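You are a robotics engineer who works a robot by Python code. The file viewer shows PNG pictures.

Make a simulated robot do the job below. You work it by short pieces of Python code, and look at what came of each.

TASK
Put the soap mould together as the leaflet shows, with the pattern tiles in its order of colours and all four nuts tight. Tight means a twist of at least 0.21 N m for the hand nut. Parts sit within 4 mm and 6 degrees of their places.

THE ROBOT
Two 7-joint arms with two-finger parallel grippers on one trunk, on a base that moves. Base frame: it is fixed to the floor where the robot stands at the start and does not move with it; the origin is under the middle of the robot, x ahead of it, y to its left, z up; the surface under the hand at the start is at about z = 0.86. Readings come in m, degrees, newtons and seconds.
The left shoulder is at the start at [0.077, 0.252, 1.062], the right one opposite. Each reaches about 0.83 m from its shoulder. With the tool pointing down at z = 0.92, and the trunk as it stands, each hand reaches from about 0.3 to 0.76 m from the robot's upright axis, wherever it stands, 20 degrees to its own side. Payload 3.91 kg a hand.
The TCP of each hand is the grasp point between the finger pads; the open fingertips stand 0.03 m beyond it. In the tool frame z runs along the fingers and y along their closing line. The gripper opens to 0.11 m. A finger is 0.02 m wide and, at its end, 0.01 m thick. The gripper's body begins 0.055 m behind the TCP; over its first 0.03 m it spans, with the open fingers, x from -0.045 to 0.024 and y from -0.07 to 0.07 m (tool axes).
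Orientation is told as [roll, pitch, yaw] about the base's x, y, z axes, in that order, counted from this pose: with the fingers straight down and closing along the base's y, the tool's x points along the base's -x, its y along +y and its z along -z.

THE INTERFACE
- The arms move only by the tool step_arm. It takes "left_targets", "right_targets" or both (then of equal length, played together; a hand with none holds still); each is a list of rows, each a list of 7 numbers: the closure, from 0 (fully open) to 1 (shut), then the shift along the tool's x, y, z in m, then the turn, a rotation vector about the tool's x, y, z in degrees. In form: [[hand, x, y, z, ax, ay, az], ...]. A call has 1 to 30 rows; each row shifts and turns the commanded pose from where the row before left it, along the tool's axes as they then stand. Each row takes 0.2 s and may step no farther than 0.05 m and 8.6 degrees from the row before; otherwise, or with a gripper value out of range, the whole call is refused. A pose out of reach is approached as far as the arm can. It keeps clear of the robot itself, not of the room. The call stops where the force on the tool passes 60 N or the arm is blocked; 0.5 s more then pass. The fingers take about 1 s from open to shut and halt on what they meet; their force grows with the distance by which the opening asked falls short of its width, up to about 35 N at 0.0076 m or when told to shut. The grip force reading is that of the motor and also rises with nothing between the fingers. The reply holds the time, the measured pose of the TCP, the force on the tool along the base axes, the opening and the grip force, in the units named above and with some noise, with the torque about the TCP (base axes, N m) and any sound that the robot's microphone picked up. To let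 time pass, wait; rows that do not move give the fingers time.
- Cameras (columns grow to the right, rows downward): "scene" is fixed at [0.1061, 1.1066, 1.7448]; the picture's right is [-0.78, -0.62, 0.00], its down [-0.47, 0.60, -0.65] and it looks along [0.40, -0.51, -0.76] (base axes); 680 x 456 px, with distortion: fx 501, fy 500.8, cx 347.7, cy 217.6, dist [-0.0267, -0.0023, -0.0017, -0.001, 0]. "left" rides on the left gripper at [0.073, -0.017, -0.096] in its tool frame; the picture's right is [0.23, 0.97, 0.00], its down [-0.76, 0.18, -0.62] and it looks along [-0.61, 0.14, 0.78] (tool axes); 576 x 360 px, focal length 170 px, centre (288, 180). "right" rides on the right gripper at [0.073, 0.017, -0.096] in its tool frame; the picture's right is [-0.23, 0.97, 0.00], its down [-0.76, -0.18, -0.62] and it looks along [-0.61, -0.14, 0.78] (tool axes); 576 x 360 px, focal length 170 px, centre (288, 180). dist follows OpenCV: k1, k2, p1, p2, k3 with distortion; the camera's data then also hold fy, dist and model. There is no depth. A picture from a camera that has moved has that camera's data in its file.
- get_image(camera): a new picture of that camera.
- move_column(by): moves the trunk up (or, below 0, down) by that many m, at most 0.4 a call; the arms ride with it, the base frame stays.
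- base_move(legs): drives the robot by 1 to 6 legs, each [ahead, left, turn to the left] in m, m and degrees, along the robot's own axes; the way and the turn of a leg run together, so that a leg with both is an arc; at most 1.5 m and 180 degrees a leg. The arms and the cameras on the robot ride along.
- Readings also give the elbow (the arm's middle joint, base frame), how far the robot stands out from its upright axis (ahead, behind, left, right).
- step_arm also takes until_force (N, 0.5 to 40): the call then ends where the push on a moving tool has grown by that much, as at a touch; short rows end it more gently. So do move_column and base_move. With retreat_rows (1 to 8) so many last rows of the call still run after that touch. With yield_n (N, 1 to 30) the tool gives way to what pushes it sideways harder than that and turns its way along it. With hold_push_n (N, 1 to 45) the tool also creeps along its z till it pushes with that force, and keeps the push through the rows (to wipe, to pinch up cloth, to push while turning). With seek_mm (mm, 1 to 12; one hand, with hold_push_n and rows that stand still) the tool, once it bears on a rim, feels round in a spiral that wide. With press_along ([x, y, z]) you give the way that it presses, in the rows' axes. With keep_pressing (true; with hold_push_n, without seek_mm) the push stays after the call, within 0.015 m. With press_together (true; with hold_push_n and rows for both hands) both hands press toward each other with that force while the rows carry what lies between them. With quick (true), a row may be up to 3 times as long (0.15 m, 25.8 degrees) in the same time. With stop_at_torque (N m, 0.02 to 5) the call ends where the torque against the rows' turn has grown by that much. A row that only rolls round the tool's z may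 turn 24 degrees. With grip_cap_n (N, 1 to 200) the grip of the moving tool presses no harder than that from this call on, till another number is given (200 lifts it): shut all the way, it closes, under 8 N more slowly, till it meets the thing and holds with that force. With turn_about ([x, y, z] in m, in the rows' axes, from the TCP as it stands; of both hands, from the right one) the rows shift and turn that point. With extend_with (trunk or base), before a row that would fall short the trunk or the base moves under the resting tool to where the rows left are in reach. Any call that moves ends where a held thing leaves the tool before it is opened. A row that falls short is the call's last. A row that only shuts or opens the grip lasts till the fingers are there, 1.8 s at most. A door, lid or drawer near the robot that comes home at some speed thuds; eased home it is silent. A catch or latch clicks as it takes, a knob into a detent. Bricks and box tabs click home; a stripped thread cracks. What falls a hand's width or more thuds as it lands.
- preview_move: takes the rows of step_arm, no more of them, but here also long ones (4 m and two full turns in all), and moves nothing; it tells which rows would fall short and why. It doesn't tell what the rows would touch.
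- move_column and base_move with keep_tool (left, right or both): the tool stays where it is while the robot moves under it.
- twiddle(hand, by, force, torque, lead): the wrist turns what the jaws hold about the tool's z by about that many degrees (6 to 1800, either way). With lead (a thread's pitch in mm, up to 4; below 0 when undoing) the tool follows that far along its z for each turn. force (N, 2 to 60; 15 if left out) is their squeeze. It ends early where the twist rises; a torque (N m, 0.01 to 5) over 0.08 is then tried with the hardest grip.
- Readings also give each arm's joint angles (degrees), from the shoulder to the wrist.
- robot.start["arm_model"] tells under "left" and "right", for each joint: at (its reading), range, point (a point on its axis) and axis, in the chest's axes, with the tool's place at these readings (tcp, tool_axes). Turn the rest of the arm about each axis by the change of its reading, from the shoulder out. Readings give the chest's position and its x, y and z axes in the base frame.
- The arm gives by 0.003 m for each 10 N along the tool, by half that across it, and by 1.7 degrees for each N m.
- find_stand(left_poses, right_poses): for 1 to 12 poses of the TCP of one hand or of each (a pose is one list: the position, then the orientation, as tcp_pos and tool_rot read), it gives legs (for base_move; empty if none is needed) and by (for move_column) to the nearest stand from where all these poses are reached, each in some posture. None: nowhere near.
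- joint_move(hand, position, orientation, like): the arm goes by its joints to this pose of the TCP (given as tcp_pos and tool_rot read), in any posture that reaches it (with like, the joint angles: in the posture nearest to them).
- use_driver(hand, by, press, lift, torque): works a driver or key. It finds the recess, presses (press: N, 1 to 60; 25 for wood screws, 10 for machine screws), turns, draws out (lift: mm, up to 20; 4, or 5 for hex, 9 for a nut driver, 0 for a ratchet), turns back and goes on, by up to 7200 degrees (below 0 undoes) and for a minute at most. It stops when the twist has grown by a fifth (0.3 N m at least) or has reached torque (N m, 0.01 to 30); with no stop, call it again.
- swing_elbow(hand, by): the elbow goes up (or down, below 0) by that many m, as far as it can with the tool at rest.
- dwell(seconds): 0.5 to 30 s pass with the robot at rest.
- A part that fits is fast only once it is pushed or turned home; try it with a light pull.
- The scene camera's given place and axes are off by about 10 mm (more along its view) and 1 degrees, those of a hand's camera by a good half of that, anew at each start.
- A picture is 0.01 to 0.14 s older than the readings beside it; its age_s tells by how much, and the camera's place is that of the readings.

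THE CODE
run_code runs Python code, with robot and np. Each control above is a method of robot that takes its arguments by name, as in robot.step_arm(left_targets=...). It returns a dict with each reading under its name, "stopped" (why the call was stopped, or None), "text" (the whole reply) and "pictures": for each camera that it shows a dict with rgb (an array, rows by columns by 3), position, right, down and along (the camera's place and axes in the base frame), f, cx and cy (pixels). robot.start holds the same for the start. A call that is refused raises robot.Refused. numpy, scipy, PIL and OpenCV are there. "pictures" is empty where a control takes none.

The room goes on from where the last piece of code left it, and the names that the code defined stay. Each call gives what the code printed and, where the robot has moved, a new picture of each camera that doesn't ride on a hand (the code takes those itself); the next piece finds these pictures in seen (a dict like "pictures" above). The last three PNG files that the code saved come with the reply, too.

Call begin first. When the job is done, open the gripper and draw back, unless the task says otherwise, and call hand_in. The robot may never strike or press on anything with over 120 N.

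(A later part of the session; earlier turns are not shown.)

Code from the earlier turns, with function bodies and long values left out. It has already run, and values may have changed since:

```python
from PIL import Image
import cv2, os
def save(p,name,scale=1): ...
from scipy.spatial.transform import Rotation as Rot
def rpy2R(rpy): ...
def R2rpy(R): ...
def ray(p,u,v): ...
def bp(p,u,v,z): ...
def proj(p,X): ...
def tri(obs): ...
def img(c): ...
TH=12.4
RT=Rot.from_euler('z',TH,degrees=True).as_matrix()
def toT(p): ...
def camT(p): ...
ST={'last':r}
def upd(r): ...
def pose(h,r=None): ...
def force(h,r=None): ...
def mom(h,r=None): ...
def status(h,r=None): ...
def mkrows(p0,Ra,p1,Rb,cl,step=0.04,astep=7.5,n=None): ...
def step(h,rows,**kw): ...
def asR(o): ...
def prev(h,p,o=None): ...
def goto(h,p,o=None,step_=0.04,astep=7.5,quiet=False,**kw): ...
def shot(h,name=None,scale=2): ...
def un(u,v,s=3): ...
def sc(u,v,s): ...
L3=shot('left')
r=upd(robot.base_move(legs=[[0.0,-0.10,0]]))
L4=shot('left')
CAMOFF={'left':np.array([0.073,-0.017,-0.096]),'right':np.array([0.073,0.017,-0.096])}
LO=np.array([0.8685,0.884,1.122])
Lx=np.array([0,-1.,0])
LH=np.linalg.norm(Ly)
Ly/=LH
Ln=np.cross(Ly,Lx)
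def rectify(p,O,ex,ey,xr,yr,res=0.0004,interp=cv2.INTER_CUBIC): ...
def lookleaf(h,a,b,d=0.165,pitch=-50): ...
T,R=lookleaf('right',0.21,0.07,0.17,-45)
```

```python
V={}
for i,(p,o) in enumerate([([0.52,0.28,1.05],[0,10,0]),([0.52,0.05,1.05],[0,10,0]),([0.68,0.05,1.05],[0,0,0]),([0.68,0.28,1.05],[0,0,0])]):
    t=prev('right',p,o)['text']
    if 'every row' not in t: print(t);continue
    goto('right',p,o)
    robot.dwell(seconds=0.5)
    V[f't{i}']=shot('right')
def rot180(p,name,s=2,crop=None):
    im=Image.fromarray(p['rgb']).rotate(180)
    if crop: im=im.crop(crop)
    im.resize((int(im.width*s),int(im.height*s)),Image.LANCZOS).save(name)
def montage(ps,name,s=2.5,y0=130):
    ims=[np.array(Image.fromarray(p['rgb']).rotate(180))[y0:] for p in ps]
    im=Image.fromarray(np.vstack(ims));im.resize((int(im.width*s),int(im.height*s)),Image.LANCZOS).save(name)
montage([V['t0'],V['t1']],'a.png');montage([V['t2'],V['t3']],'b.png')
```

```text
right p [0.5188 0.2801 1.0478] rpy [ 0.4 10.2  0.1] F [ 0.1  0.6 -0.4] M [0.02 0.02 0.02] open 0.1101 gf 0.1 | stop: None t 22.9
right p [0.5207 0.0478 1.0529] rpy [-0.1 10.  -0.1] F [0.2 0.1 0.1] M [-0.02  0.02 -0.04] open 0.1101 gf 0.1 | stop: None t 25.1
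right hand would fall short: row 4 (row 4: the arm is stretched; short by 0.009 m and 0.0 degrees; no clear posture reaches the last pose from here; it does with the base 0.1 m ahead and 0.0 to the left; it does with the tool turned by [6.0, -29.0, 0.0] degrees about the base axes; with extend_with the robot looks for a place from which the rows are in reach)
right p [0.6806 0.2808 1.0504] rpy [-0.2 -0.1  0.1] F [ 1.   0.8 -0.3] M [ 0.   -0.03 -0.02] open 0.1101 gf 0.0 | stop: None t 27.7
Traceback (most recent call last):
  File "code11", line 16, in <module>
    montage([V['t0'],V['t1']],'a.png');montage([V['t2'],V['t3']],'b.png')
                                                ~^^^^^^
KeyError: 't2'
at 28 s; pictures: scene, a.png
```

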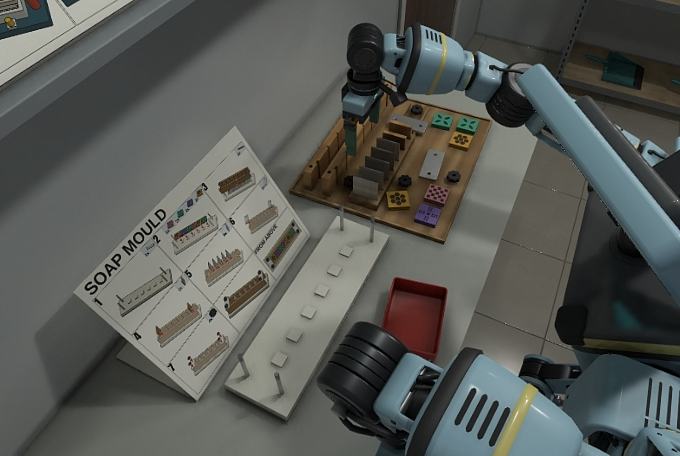

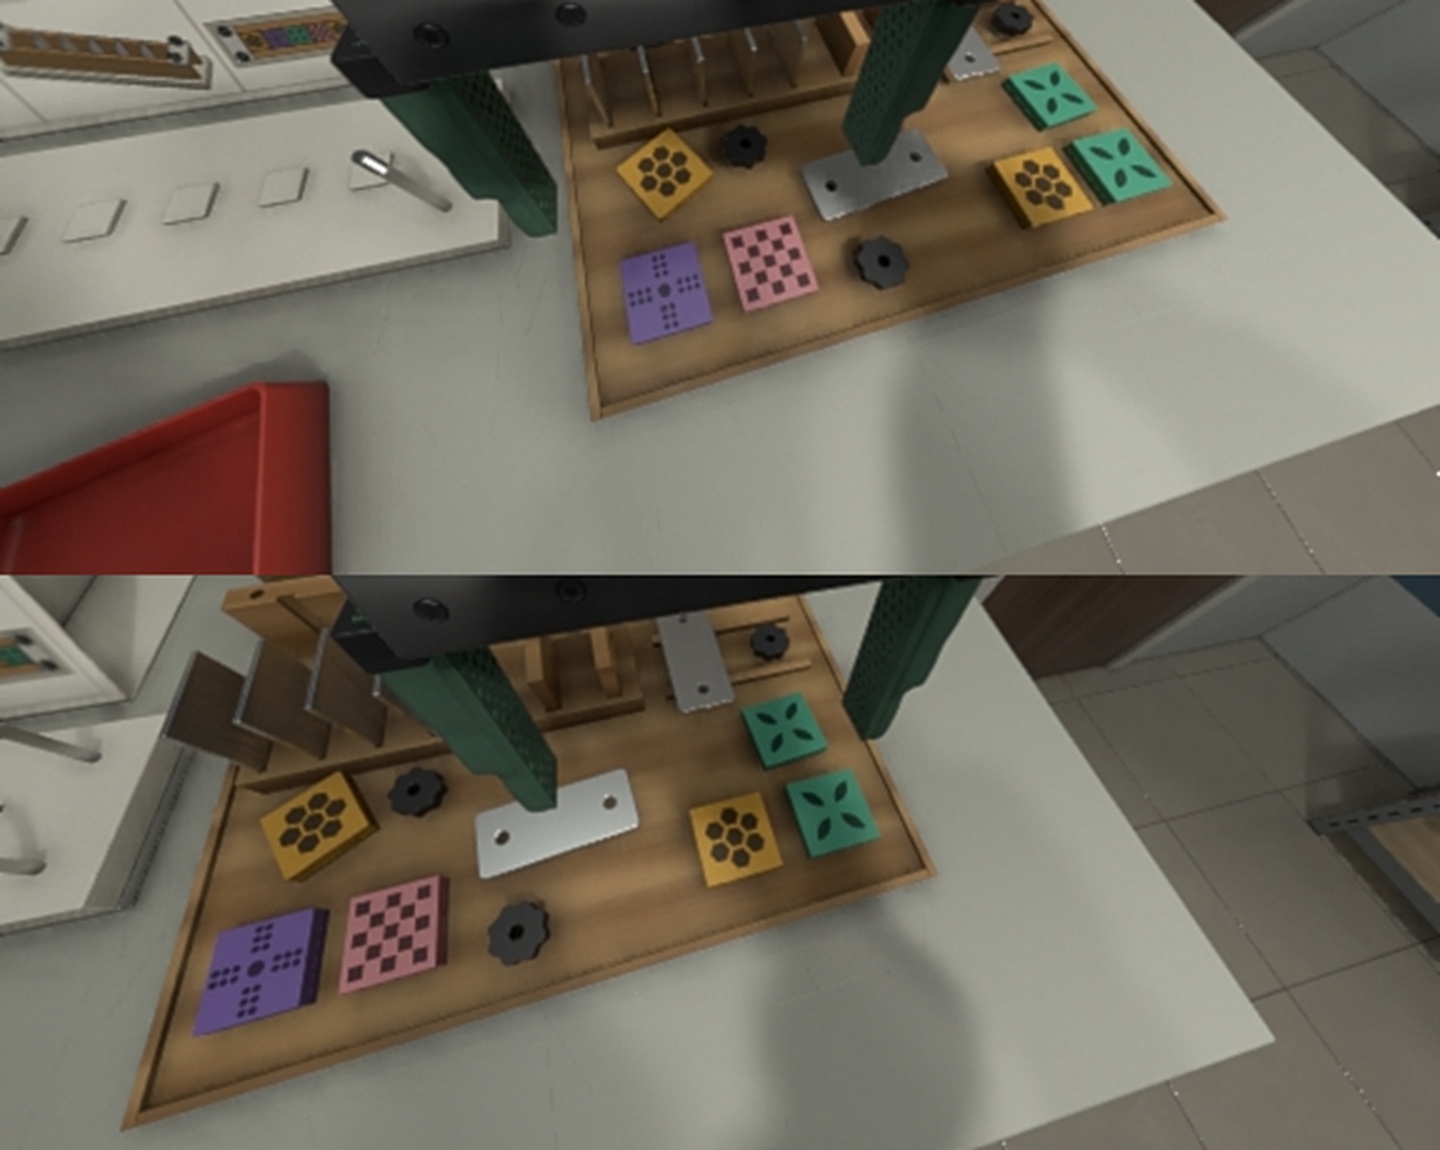

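```python
goto('right',[0.72,0.15,1.03],[0,-15,0]);robot.dwell(seconds=0.5)
V['t4']=shot('right')
montage([V['t3'],V['t4']],'b.png',3)
goto('right',[0.78,0.28,1.06],[0,-25,0]);robot.dwell(seconds=0.5)
V['t5']=shot('right')
montage([V['t5']],'c.png',3)
```

```text
right p [0.7183 0.1493 1.0315] rpy [  0.1 -14.8   0.1] F [0.3 0.1 0.5] M [-0.02  0.01 -0.01] open 0.1101 gf 0.0 | stop: None t 29.4
right p [0.774  0.2681 1.0555] rpy [  0.2 -24.5  -0.3] F [ 0.9 -0.5 -0.5] M [-0.   -0.01 -0.02] open 0.1101 gf 0.0 | stop: None t 31.4
at 32 s; pictures: scene, b.png, c.png
```

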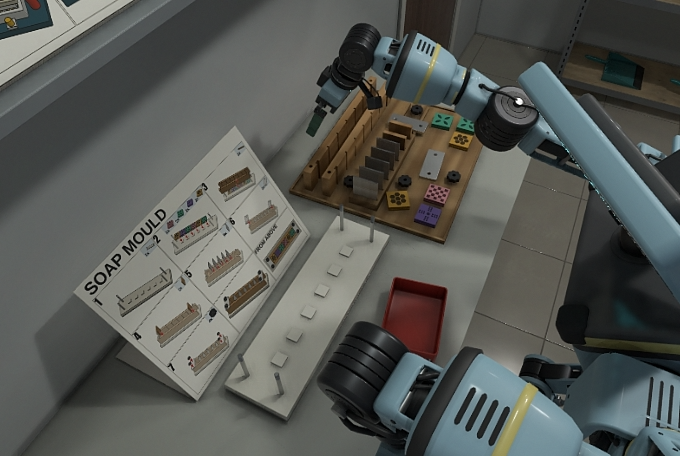

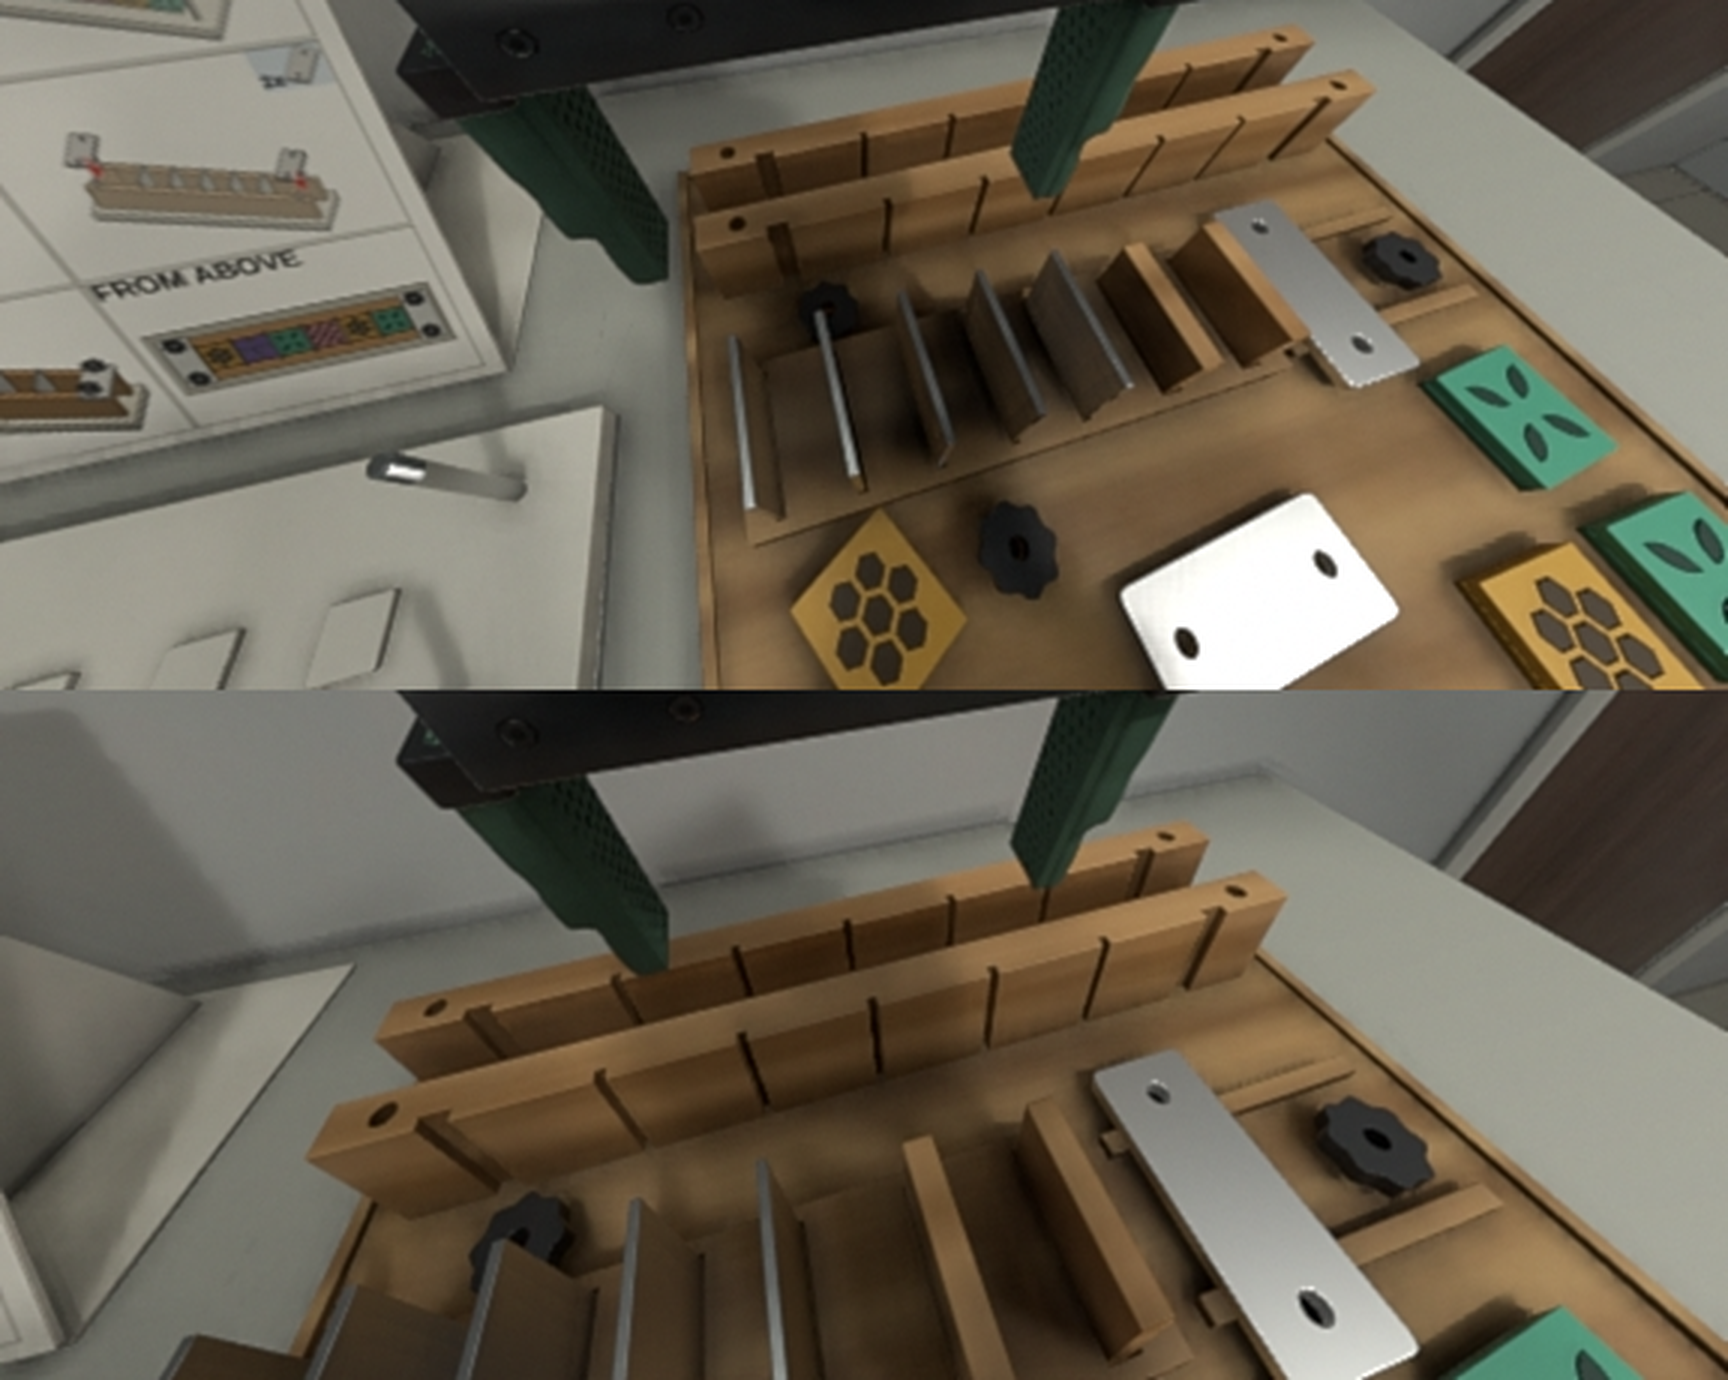

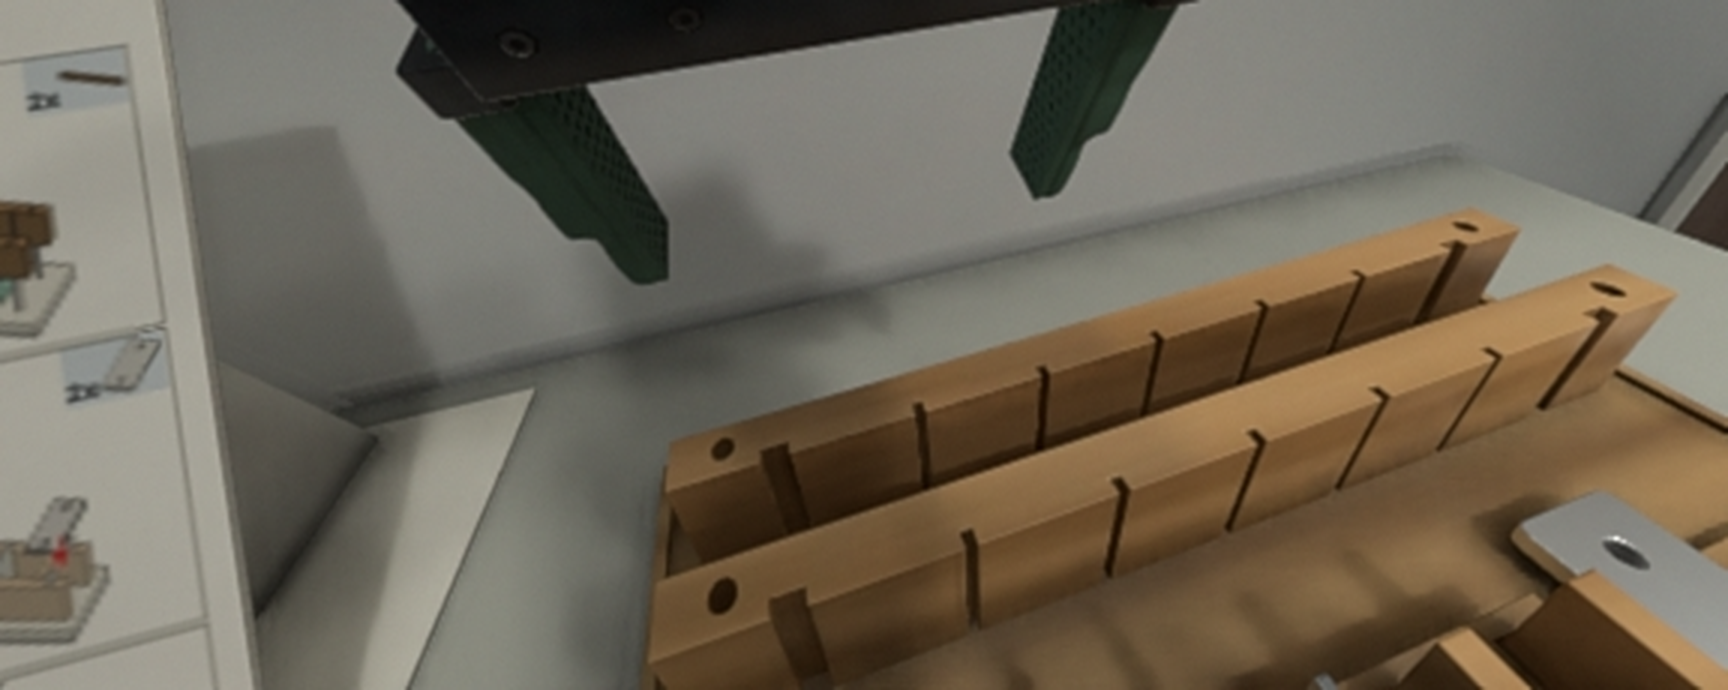

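```python
goto('right',[0.52,0.2,1.08],[0,0,0])
for u,v in [(695,480),(765,495),(600,482)]: print(bp(L4,*un(u,v,2),0.03))
for P,o in [([0.22,0.88,1.0],[0,10,0]),([0.25,0.88,0.95],[0,0,-30]),([0.22,0.88,0.9],[0,-10,-30])]:
    print(P,o,prev('left',P,o)['text'])
```

```text
right p [0.5189 0.1992 1.0811] rpy [-0.3 -0.3 -0.2] F [ 0.2 -0.1  0.4] M [0.01 0.04 0.04] open 0.1101 gf 0.1 | stop: None t 34.4
[0.0179 0.5532 0.03  ]
[0.0188 0.3244 0.03  ]
[-0.0602  0.8705  0.03  ]
[0.22, 0.88, 1.0] [0, 10, 0] every row is in reach
[0.25, 0.88, 0.95] [0, 0, -30] left hand would fall short: row 7 (row 7: joint 4 at its end (1 is at the shoulder); short by 0.013 m and 3.0 degrees; the last pose is in reach with the trunk moved by -0.05 m; with extend_with the robot looks for a place from which the rows are in reach)
[0.22, 0.88, 0.9] [0, -10, -30] left hand would fall short: row 6, 7, 8 (row 6: joint 4 at its end (1 is at the shoulder); short by 0.006 m and 1.0 degrees; the last pose is in reach with the trunk moved by -0.15 m; with extend_with the robot looks for a place from which the rows are in reach)
at 34 s; pictures: scene
```

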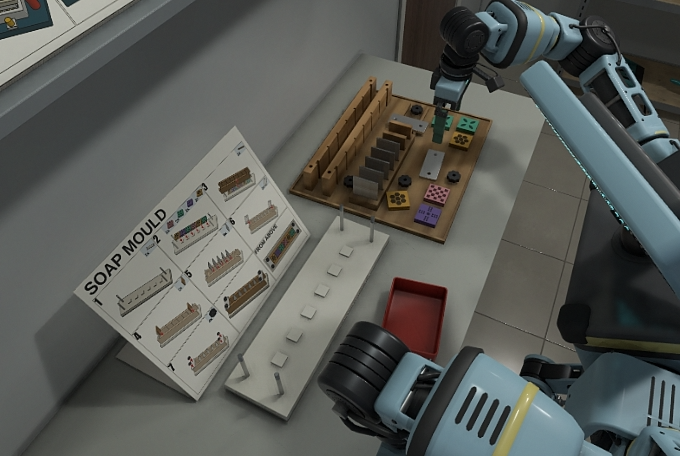

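```python
goto('left',[0.22,0.88,1.0],[0,10,0])
L5=shot('left');rot180(L5,'a.png',2.5)
print('elbow',toT(ST['last']['left_elbow']),ST['last']['stands out'])
rs=[robot.dwell(seconds=0.5) for i in range(6)]
for r in rs: print(r['left_tcp_pos'],r['left_tool_rot'],r['right_tcp_pos'],r['right_tool_rot'],r['robot x, y, heading'],r['left_contact_force'],r['left_moment'])
```

```text
left p [0.2207 0.8796 1.0012] rpy [ 0.2 10.1  0.3] F [ 0.1 -0.5  0.4] M [0.   0.01 0.02] open 0.1097 gf 0.0 | stop: None t 35.9
elbow [-0.0311  0.9804  1.2397] [0.572, 0.312, 0.59, 0.538]
[0.0269, 0.9073, 1.0001] [0.2, 10.2, 12.8] [0.4643, 0.3063, 1.0811] [-0.4, 0.1, 12.2] [-0.101, 0.4583, 12.2] [-0.8, 0.8, -0.3] [0.02, -0.02, 0.01]
[0.027, 0.9074, 1.0001] [0.2, 10.2, 12.8] [0.4643, 0.3064, 1.0812] [-0.4, 0.1, 12.2] [-0.101, 0.4583, 12.2] [-0.3, -0.7, -0.3] [-0.03, -0.02, 0.0]
[0.027, 0.9074, 1.0001] [0.2, 10.2, 12.8] [0.4643, 0.3064, 1.0812] [-0.4, 0.1, 12.2] [-0.101, 0.4583, 12.2] [0.0, 0.5, -0.1] [0.03, 0.0, 0.01]
[0.027, 0.9074, 1.0001] [0.2, 10.2, 12.8] [0.4643, 0.3064, 1.0811] [-0.4, 0.1, 12.2] [-0.101, 0.4583, 12.2] [0.0, 0.1, -0.2] [-0.03, 0.01, -0.01]
[0.027, 0.9074, 1.0001] [0.2, 10.2, 12.8] [0.4643, 0.3063, 1.0811] [-0.4, 0.1, 12.2] [-0.101, 0.4583, 12.2] [-0.3, 0.2, -0.6] [0.01, 0.01, 0.01]
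[0.027, 0.9074, 1.0001] [0.2, 10.2, 12.8] [0.4643, 0.3063, 1.0811] [-0.4, 0.1, 12.2] [-0.101, 0.4583, 12.2] [0.2, 0.5, -0.1] [-0.01, -0.02, 0.0]
at 39 s; pictures: scene, a.png
```

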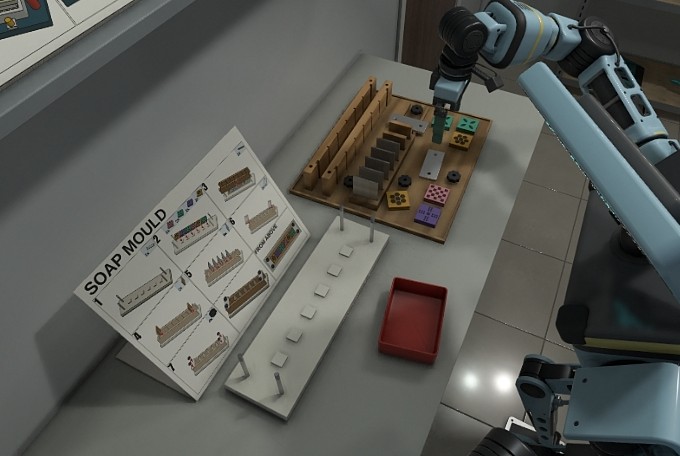

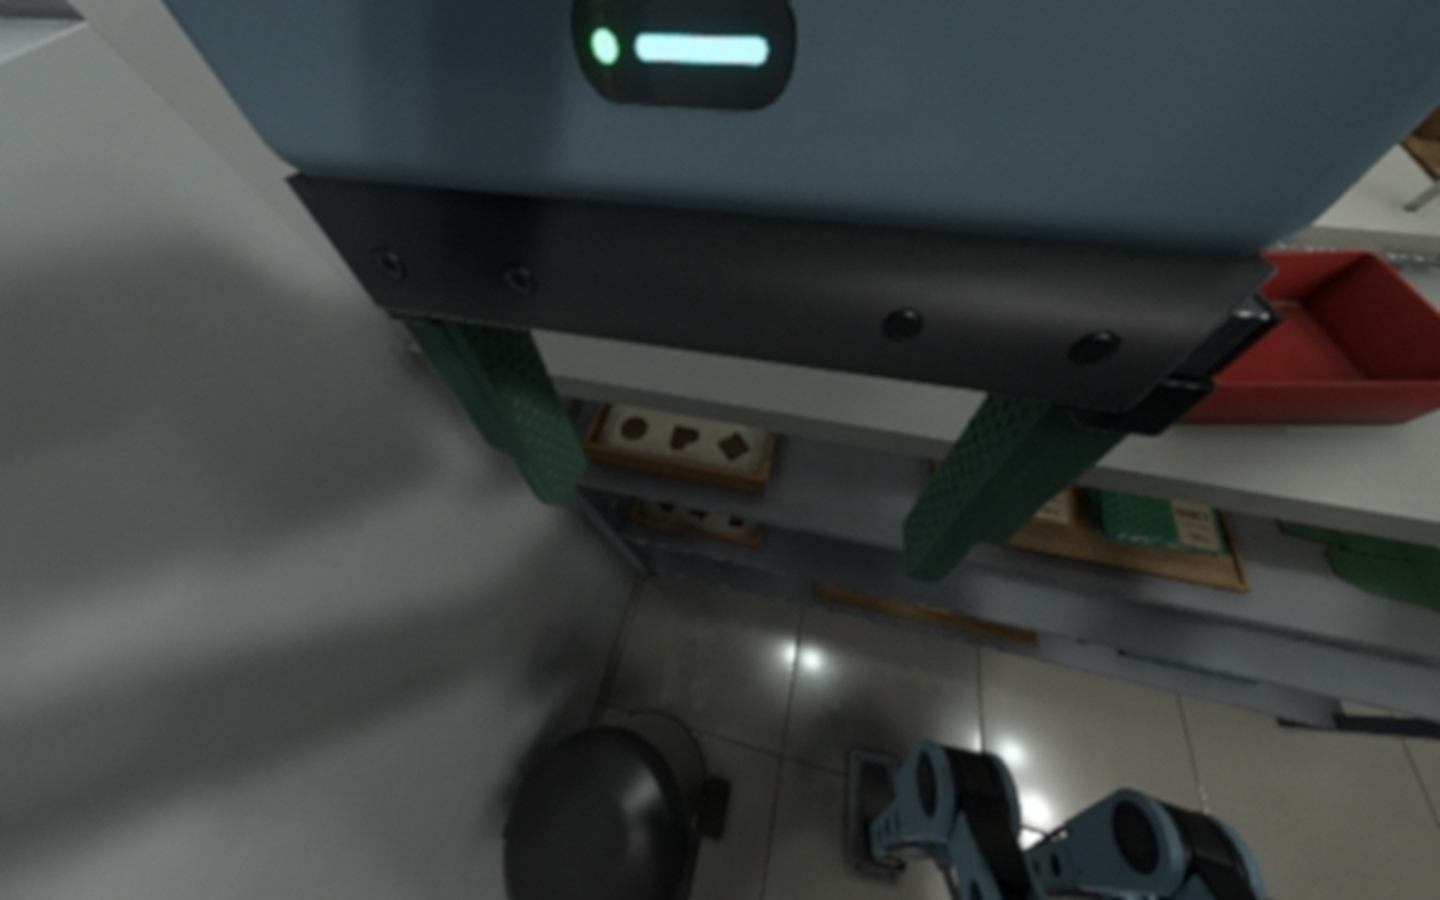

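```python
for u,v in [(650,572),(1040,648),(1440,735)]: print(bp(L5,*un(u,v,2.5),0.1))
goto('left',[0.30,0.85,1.10],[0,0,0]);goto('left',[0.55,0.7,1.10],[0,-30,0])
LF={}
for n,a,b,pit in [('above',0.335,0.255,-35),('final',0.21,0.25,-35)]:
    T,R=lookleaf('left',a,b,0.175,pit)
    t=prev('left',T,R)['text'];print(t)
    if 'every' in t:
        goto('left',T,R);robot.dwell(seconds=0.5)
        ps=[shot('left') for i in range(4)]
        p=dict(ps[0]);p['rgb']=np.mean([q['rgb'] for q in ps],0).astype(np.uint8);LF[n]=p
        im=rectify(p,LO,Lx,Ly,(a-0.12,a+0.10),(b-0.09,b+0.05),0.00018)
        im=np.clip(cv2.addWeighted(im.astype(np.float32),2.2,cv2.GaussianBlur(im,(0,0),6).astype(np.float32),-1.2,0)*1.4,0,255).astype(np.uint8)
        Image.fromarray(im).save(n+'.png')
```

```text
[0.3397 1.1165 0.1   ]
[0.3691 0.2679 0.1   ]
[ 0.3768 -0.4191  0.1   ]
left p [0.2999 0.8508 1.0965] rpy [0.2 0.  0.1] F [ 0.1  1.  -0.4] M [-0.03 -0.01  0.  ] open 0.1097 gf 0.1 | stop: None t 40.2
left p [0.5473 0.6973 1.1051] rpy [  0.1 -30.   -0.2] F [ 0.3 -0.3 -0.4] M [-0.02 -0.02 -0.02] open 0.1097 gf 0.1 | stop: None t 42.3
tcp [0.7308 0.566  0.9923] tip clearance 0.02979407517764745 cam [0.616  0.549  1.0291]
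left hand would fall short: row 4, 5, 6, 7 (row 4: joint 2 at its end (1 is at the shoulder); short by 0.016 m and 0.0 degrees; another posture of the arm reaches the last pose; with extend_with the robot looks for a place from which the rows are in reach)
tcp [0.7333 0.691  0.9967] tip clearance 0.0297940751776475 cam [0.6184 0.674  1.0334]
left hand would fall short: row 6 (row 6: joint 2 at its end (1 is at the shoulder); short by 0.018 m and 0.0 degrees; another posture of the arm reaches the last pose; with extend_with the robot looks for a place from which the rows are in reach)
at 42 s; pictures: scene
```

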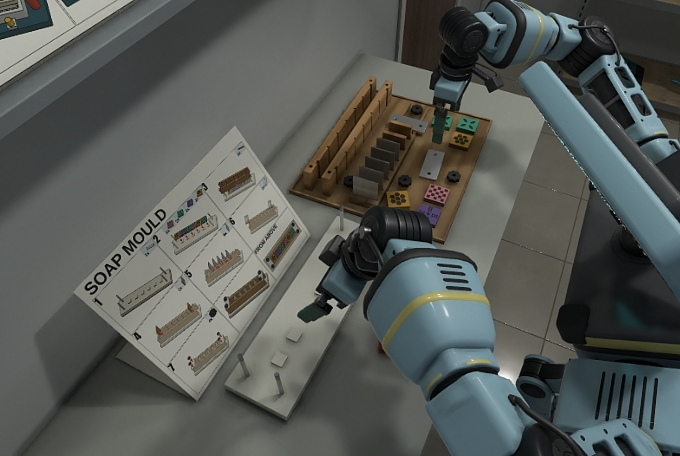

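```python
AM=robot.start['arm_model']
def fk_chest(h,q):
    m=AM[h];R=np.eye(3);t=np.zeros(3);pts=[];axs=[]
    for i in range(7):
        a=np.array(m['axis'][i]);a=a/np.linalg.norm(a);p=np.array(m['point'][i])
        pts.append(R@p+t);axs.append(R@a)
        Ri=Rot.from_rotvec(a*np.radians(q[i]-m['at'][i])).as_matrix()
        t=R@(p-Ri@p)+t;R=R@Ri
    return R@np.array(m['tcp'])+t,R@np.array(m['tool_axes']).T,np.array(pts),np.array(axs)
def chest(r=None):
    r=r or ST['last'];return toT(r['chest position']),RT.T@np.array(r['chest axes']).T
r=upd(robot.dwell(seconds=0.5))
for h in ['left','right']:
    c,Rc=chest();p,R,pts,axs=fk_chest(h,r[h+'_joint angles']);print(h,r[h+'_joint angles'],c+Rc@p,R2rpy(Rc@R),pose(h)[0],R2rpy(pose(h)[1]))
print(chest())
goto('left',[0.45,0.78,1.10],[0,-10,0])
r=upd(robot.move_column(by=0.12));print(r['text']);print(chest())
```

```text
left [0.8, 139.9, 50.4, 107.3, 106.2, -65.3, 56.0] [0.5479 0.6966 1.1047] [ -0.0458 -30.042   -0.29  ] [0.5476 0.6974 1.1049] [  0.1 -30.   -0.3]
right [152.2, 45.0, -97.0, 91.7, 111.5, -103.8, 47.9] [0.5193 0.2007 1.0804] [-0.3498 -0.0304 -0.1721] [0.519  0.1994 1.0813] [-0.4  0.1 -0.2]
(array([0.0606, 0.4685, 1.0732]), array([[ 0.846 ,  0.0038,  0.5332],
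       [-0.0033,  1.    , -0.002 ],
       [-0.5332,  0.    ,  0.846 ]]))
left p [0.4507 0.7803 1.0981] rpy [ -0.2 -10.    0.2] F [ 0.6 -0.3  0. ] M [0.05 0.01 0.01] open 0.1097 gf 0.1 | stop: None t 44.2
clock: 46.2
left_tcp_pos: [0.2727, 0.8602, 1.217]
left_tool_rot: [-0.2, -9.9, 12.7]
left_contact_force: [0.1, 0.4, -0.3]
left_moment: [0.0, -0.04, 0.02]
left_opening: 0.1097
left_grasp_force: 0.1
left_joint angles: [2.1, 133.8, 36.3, 106.5, 125.5, -78.4, 37.9]
left_elbow: [-0.0486, 0.9607, 1.4003]
right_tcp_pos: [0.4671, 0.3101, 1.1987]
right_tool_rot: [-0.5, 0.2, 12.3]
right_contact_force: [0.3, 0.0, 0.1]
right_moment: [0.02, 0.01, -0.02]
right_opening: 0.1101
right_grasp_force: 0.1
right_joint angles: [125.4, 40.6, -74.2, 84.5, 98.5, -115.6, 47.0]
right_elbow: [0.3013, 0.0903, 1.2573]
trunk travel left (down, up): [-0.444, 0.07]
robot x, y, heading: [-0.1009, 0.4583, 12.2]
stands out: [0.575, 0.28, 0.562, 0.522]
chest position: [-0.0685, 0.4664, 1.1901]
chest axes: [[0.907, 0.1958, -0.3728], [-0.211, 0.9775, -0.0001], [0.3644, 0.0787, 0.9279]]
stops so far: 1
(array([0.0333, 0.4702, 1.1901]), array([[ 0.9279,  0.0038,  0.3728],
       [-0.0035,  1.    , -0.0014],
       [-0.3728, -0.0001,  0.9279]]))
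at 46 s; pictures: scene
```

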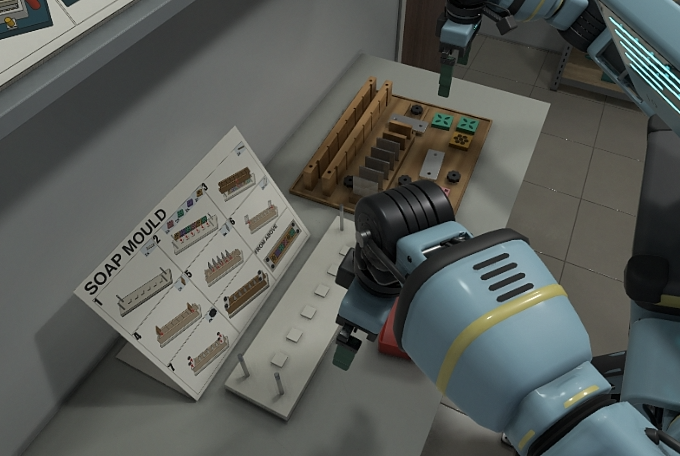

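```python
from scipy.optimize import least_squares
def chest_at(u,v,hd,dz):
    f=dz/0.117;bow=32.2+(21.9-32.2)*f;x=0.0605+(0.0335-0.0605)*f
    Rz=Rot.from_euler('z',hd,degrees=True).as_matrix()
    return np.array([u,v,0])+Rz@np.array([x,0,1.073+dz]),Rz@Rot.from_euler('y',bow,degrees=True).as_matrix()
def fkf(h,q):
    m=AMF[h];R=np.eye(3);t=np.zeros(3);pts=np.zeros((7,3));axs=np.zeros((7,3))
    th=np.radians(q-m['at'])
    for i in range(7):
        p=m['point'][i];pts[i]=R@p+t;axs[i]=R@m['axis'][i];K=m['K'][i]
        Ri=np.eye(3)+np.sin(th[i])*K+(1-np.cos(th[i]))*m['K2'][i]
        t=R@(p-Ri@p)+t;R=R@Ri
    return R@m['tcp']+t,R@m['Rt'],pts,axs
AMF={}
for h in AM:
    m=AM[h];ax=np.array(m['axis']);ax/=np.linalg.norm(ax,axis=1)[:,None]
    K=[np.array([[0,-a[2],a[1]],[a[2],0,-a[0]],[-a[1],a[0],0]]) for a in ax]
    AMF[h]=dict(at=np.array(m['at']),point=np.array(m['point']),axis=ax,K=K,K2=[k@k for k in K],tcp=np.array(m['tcp']),Rt=Rot.from_matrix(np.array(m['tool_axes']).T).as_matrix(),rng=np.array(m['range']))
def ik(h,P,R,ch,q0,it=80):
    c,Rc=ch;P=Rc.T@(np.array(P)-c);R=Rc.T@asR(R);q=np.array(q0,float);rg=AMF[h]['rng']
    for k in range(it):
        p,Rq,pts,axs=fkf(h,q)
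        e=np.r_[P-p,0.3*Rot.from_matrix(R@Rq.T).as_rotvec()]
        J=np.vstack([np.cross(axs,p-pts).T,0.3*axs.T])
        Jp=J.T@np.linalg.inv(J@J.T+1e-4*np.eye(6))
        g=np.exp(-(q-rg[:,0])/12)-np.exp(-(rg[:,1]-q)/12)
        dq=np.degrees(Jp@e)
        if k<it-12: dq+=(np.eye(7)-np.linalg.pinv(J)@J)@(g*15)
        dq*=min(1,15/np.abs(dq).max());q=np.clip(q+dq,rg[:,0],rg[:,1])
    marg=np.minimum(q-rg[:,0],rg[:,1]-q)
    return q,np.linalg.norm(e),marg,c+Rc@pts[3]
def bestik(h,P,R,ch,n=8,seed=0):
    rs=np.random.RandomState(seed);rg=AMF[h]['rng'];out=[]
    for i in range(n):
        q,e,m,el=ik(h,P,R,ch,rs.uniform(rg[:,0]*0.8,rg[:,1]*0.8))
        if e<0.002: out.append((round(m.min()),np.round(q).astype(int).tolist(),np.round(el,2).tolist()))
    out.sort(key=lambda x:-x[0]);u=[]
    for o in out:
        if not any(np.abs(np.array(o[1])-x[1]).max()<30 for x in u):u.append(o)
    return u
for dz in [0,0.117]:
  ch=chest_at(0.04,0.3,-15,dz)
  for P in [[0.615,0.63,0.92],[0.615,0.63,1.05],[0.5,0.3,0.92]]:
    for yaw in [0,90,-90]:
        print(dz,P,yaw,bestik('left',P,[0,0,yaw],ch,10)[:3])
```

```text
0 [0.615, 0.63, 0.92] 0 [(27, [-20, 106, 53, 102, 99, -88, 39], [0.36, 0.8, 1.12]), (19, [132, 77, -93, 102, -87, 96, -140], [0.36, 0.8, 1.08]), (16, [119, 77, -78, 102, 91, -99, 40], [0.36, 0.8, 1.06])]
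0 [0.615, 0.63, 0.92] 90 [(32, [1, 115, 23, 102, -71, 76, -54], [0.36, 0.78, 1.18]), (32, [1, 115, 23, 102, 109, -75, 126], [0.36, 0.78, 1.18]), (20, [134, 77, -95, 102, -86, 95, -50], [0.36, 0.8, 1.08])]
0 [0.615, 0.63, 0.92] -90 [(35, [-3, 112, 29, 102, 106, -79, -53], [0.36, 0.79, 1.16]), (28, [-17, 106, 49, 102, -80, 87, 129], [0.36, 0.8, 1.12]), (16, [119, 77, -78, 102, -89, 99, 130], [0.36, 0.8, 1.06])]
0 [0.615, 0.63, 1.05] 0 [(25, [11, 121, 27, 94, 119, -90, 32], [0.34, 0.77, 1.22]), (5, [148, -18, 91, 94, -115, -95, -61], [0.45, 0.38, 1.2]), (4, [152, 71, -96, 94, -79, 111, -141], [0.37, 0.79, 1.13])]
0 [0.615, 0.63, 1.05] 90 [(25, [12, 122, 24, 94, -60, 89, -59], [0.34, 0.77, 1.23]), (25, [12, 122, 25, 94, 120, -90, 121], [0.34, 0.77, 1.23]), (5, [147, -18, 91, 94, -114, -95, 28], [0.45, 0.38, 1.2])]
0 [0.615, 0.63, 1.05] -90 [(24, [13, 123, 24, 94, -59, 89, 121], [0.34, 0.76, 1.23]), (24, [11, 121, 27, 94, 119, -91, -58], [0.34, 0.77, 1.22]), (5, [152, -18, 97, 94, -118, -91, -149], [0.44, 0.38, 1.22])]
0 [0.5, 0.3, 0.92] 0 [(29, [137, 34, -98, 115, -79, 85, -85], [0.5, 0.61, 1.13]), (28, [135, 35, -96, 115, 100, -87, 95], [0.5, 0.61, 1.12]), (1, [-40, 146, 78, 115, 103, -82, 94], [0.49, 0.61, 1.15])]
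0 [0.5, 0.3, 0.92] 90 [(28, [134, 35, -95, 115, -80, 87, 5], [0.5, 0.61, 1.12]), (1, [-40, 146, 78, 115, -77, 82, 4], [0.49, 0.61, 1.15])]
0 [0.5, 0.3, 0.92] -90 [(1, [-40, 146, 78, 115, 103, -82, 4], [0.49, 0.61, 1.15])]
0.117 [0.615, 0.63, 0.92] 0 [(30, [-36, 117, 32, 95, 103, -62, 37], [0.38, 0.77, 1.25]), (30, [109, 72, -98, 95, -92, 79, -142], [0.36, 0.79, 1.17]), (27, [81, 71, -63, 95, -100, 88, -143], [0.35, 0.79, 1.12])]
0.117 [0.615, 0.63, 0.92] 90 [(38, [113, 72, -103, 95, -91, 77, -52], [0.36, 0.79, 1.18]), (26, [80, 71, -62, 95, -100, 89, -53], [0.35, 0.79, 1.12]), (26, [79, 70, -61, 95, 79, -89, 127], [0.35, 0.79, 1.12])]
0.117 [0.615, 0.63, 0.92] -90 [(31, [94, 72, -80, 95, -96, 84, 128], [0.36, 0.79, 1.15]), (30, [-35, 117, 31, 95, -76, 61, 126], [0.38, 0.77, 1.25]), (29, [-34, 118, 29, 95, 105, -60, -54], [0.38, 0.77, 1.26])]
0.117 [0.615, 0.63, 1.05] 0 [(32, [-25, 113, 44, 96, 105, -83, 36], [0.35, 0.79, 1.27]), (21, [128, 72, -101, 96, -85, 94, -142], [0.36, 0.8, 1.21]), (17, [119, 73, -89, 96, 93, -98, 38], [0.36, 0.8, 1.2])]
0.117 [0.615, 0.63, 1.05] 90 [(29, [-16, 118, 30, 96, 111, -77, 124], [0.35, 0.78, 1.3]), (21, [130, 72, -103, 96, -84, 94, -52], [0.36, 0.8, 1.22]), (17, [117, 73, -86, 96, 92, -98, 128], [0.36, 0.8, 1.2])]
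0.117 [0.615, 0.63, 1.05] -90 [(33, [-23, 113, 41, 96, -74, 82, 126], [0.35, 0.79, 1.27]), (30, [-18, 117, 32, 96, 109, -78, -55], [0.35, 0.78, 1.29]), (18, [119, 73, -89, 96, -87, 97, 128], [0.36, 0.8, 1.2])]
0.117 [0.5, 0.3, 0.92] 0 [(35, [116, 31, -108, 109, -92, 74, -88], [0.48, 0.6, 1.19]), (32, [106, 33, -96, 109, 82, -83, 92], [0.48, 0.61, 1.15])]
0.117 [0.5, 0.3, 0.92] 90 [(32, [106, 33, -96, 109, -97, 83, 2], [0.48, 0.61, 1.15])]
0.117 [0.5, 0.3, 0.92] -90 [(21, [95, 33, -82, 109, 76, -94, 0], [0.47, 0.61, 1.1])]
at 46 s; pictures: none, as the robot has not moved
```

```python
def basepose():
    x,y,hd=ST['last']['robot x, y, heading'];p=toT([x,y,0]);return p[0],p[1],hd-TH
def drive(u,v,hd=None,turn_first=False,**kw):
    u0,v0,h0=basepose();legs=[]
    if hd is None: hd=h0
    hh=hd if turn_first else h0
    d=Rot.from_euler('z',-hh,degrees=True).apply([u-u0,v-v0,0])
    tl=[[0,0,float(hd-h0)]] if abs(hd-h0)>1 else []
    ml=[[float(d[0]),float(d[1]),0]] if np.linalg.norm(d)>0.005 else []
    legs=tl+ml if turn_first else ml+tl
    if not legs: return
    t0=ST['last']['clock']
    r=upd(robot.base_move(legs=legs,**kw));print('base',np.round(basepose(),3),r['stopped'],'dt',round(r['clock']-t0,1),r['stands out']);return r
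def jmove(h,P,o,like=None):
    kw={} if like is None else dict(like=[float(x) for x in like])
    r=upd(robot.joint_move(hand=h,position=[float(x) for x in RT@np.array(P)],orientation=[float(x) for x in R2rpy(RT@asR(o))],**kw));status(h);print(r[h+'_joint angles']);return r
drive(0.02,0.30,-15)
status('left');status('right')
print(bestik('left',[0.55,0.55,1.13],[0,0,0],chest(),14))
```

```text
base [  0.019   0.3   -14.8  ] None dt 3.2 [0.574, 0.28, 0.562, 0.522]
left p [0.5364 0.4865 1.2189] rpy [ -0.3 -10.  -14.6] F [ 0.1  0.2 -0.2] M [0.03 0.01 0.02] open 0.1097 gf 0.0 | stop: None t 49.4
right p [ 0.4551 -0.0912  1.1998] rpy [ -0.4   0.1 -14.9] F [ 0.  -0.7 -0.2] M [ 0.03 -0.01  0.01] open 0.1101 gf 0.0 | stop: None t 49.4
[(25, [-18, 119, 49, 105, 113, -90, 50], [0.33, 0.77, 1.31]), (15, [142, 66, -103, 105, -75, 100, -126], [0.35, 0.78, 1.26]), (14, [141, 66, -102, 105, 105, -101, 54], [0.35, 0.78, 1.25])]
at 49 s; pictures: scene
```

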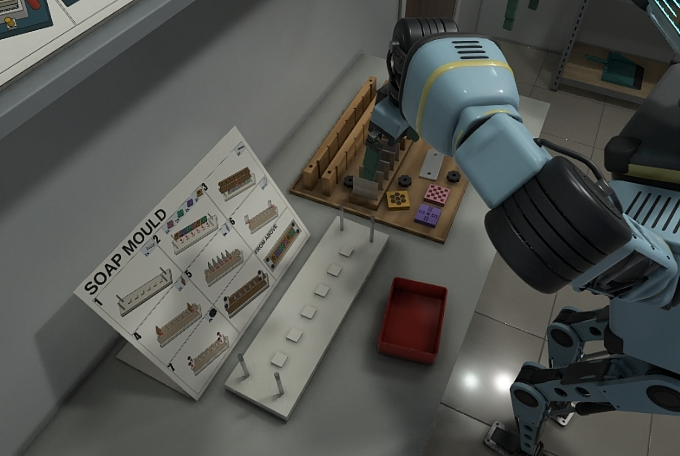

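```python
print(prev('right',[0.33,-0.22,1.15],[0,0,-30])['text'])
goto('right',[0.33,-0.22,1.15],[0,0,-30])
try:
    jmove('left',[0.55,0.50,1.13],[0,0,0],like=[135,60,-100,105,100,-98,60])
except robot.Refused as e: print(e)
```

```text
every row is in reach
right p [ 0.3303 -0.2189  1.1472] rpy [  0.   -0.1 -30.1] F [-0.3  0.2 -0.4] M [ 0.01 -0.01 -0.02] open 0.1101 gf 0.0 | stop: None t 50.9
left p [0.5502 0.499  1.1301] rpy [ 0.1 -0.1  0.1] F [ 0.5 -1.2  0.5] M [ 0.    0.   -0.02] open 0.1097 gf 0.1 | stop: None t 56.6
[129.1, 60.0, -90.8, 104.9, 102.7, -102.0, 61.4]
at 57 s; pictures: scene
```

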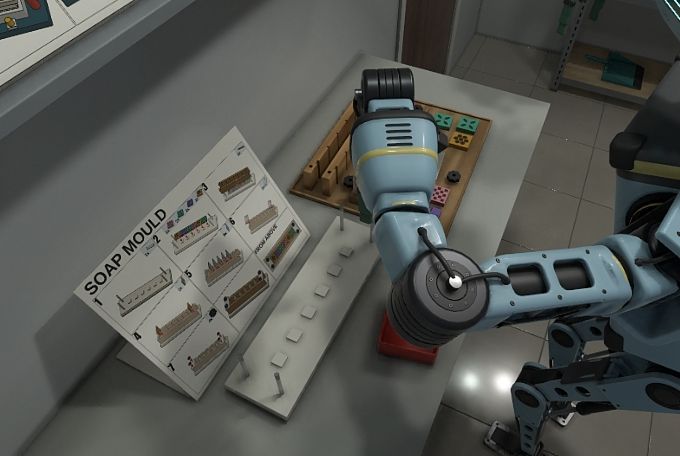

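```python
def avgshot(h,n=3):
    upd(robot.dwell(seconds=0.5))
    ps=[shot(h) for i in range(n)]
    p=dict(ps[-1]);p['rgb']=np.mean([q['rgb'] for q in ps],0).round().astype(np.uint8);return p
def sharpen(im,s=6,k=1.2,g=1.4):
    return np.clip(cv2.addWeighted(im.astype(np.float32),1+k,cv2.GaussianBlur(im,(0,0),s).astype(np.float32),-k,0)*g,0,255).astype(np.uint8)
goto('left',[0.62,0.58,1.08],[0,-25,0])
for n,a,b,pit in [('above',0.335,0.255,-35),('final',0.21,0.25,-35)]:
    T,R=lookleaf('left',a,b,0.175,pit)
    t=prev('left',T,R)['text'];print(t)
    if 'every' in t:
        goto('left',T,R);p=avgshot('left',4);LF[n]=p
        im=rectify(p,LO,Lx,Ly,(a-0.12,a+0.10),(b-0.09,b+0.05),0.00018)
        Image.fromarray(sharpen(im)).save(n+'.png')
```

```text
left p [0.6209 0.5827 1.0805] rpy [ -0.2 -24.9   0.1] F [-0.1 -0.1 -0.7] M [ 0.01  0.01 -0.03] open 0.1097 gf 0.1 | stop: None t 57.9
tcp [0.7308 0.566  0.9923] tip clearance 0.02979407517764745 cam [0.616  0.549  1.0291]
every row is in reach
left p [0.7311 0.5631 0.991 ] rpy [  0.3 -34.9  -0.2] F [ 0.4 -0.2  0.2] M [ 0.05 -0.01  0.  ] open 0.1097 gf 0.1 | stop: None t 59.1
tcp [0.7333 0.691  0.9967] tip clearance 0.0297940751776475 cam [0.6184 0.674  1.0334]
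every row is in reach
left p [0.7309 0.6919 0.9977] rpy [ -0.2 -35.1   0.1] F [ 0.2 -0.  -0.3] M [-0.02  0.05  0.01] open 0.1097 gf 0.1 | stop: None t 60.8
at 61 s; pictures: scene, above.png, final.png
```

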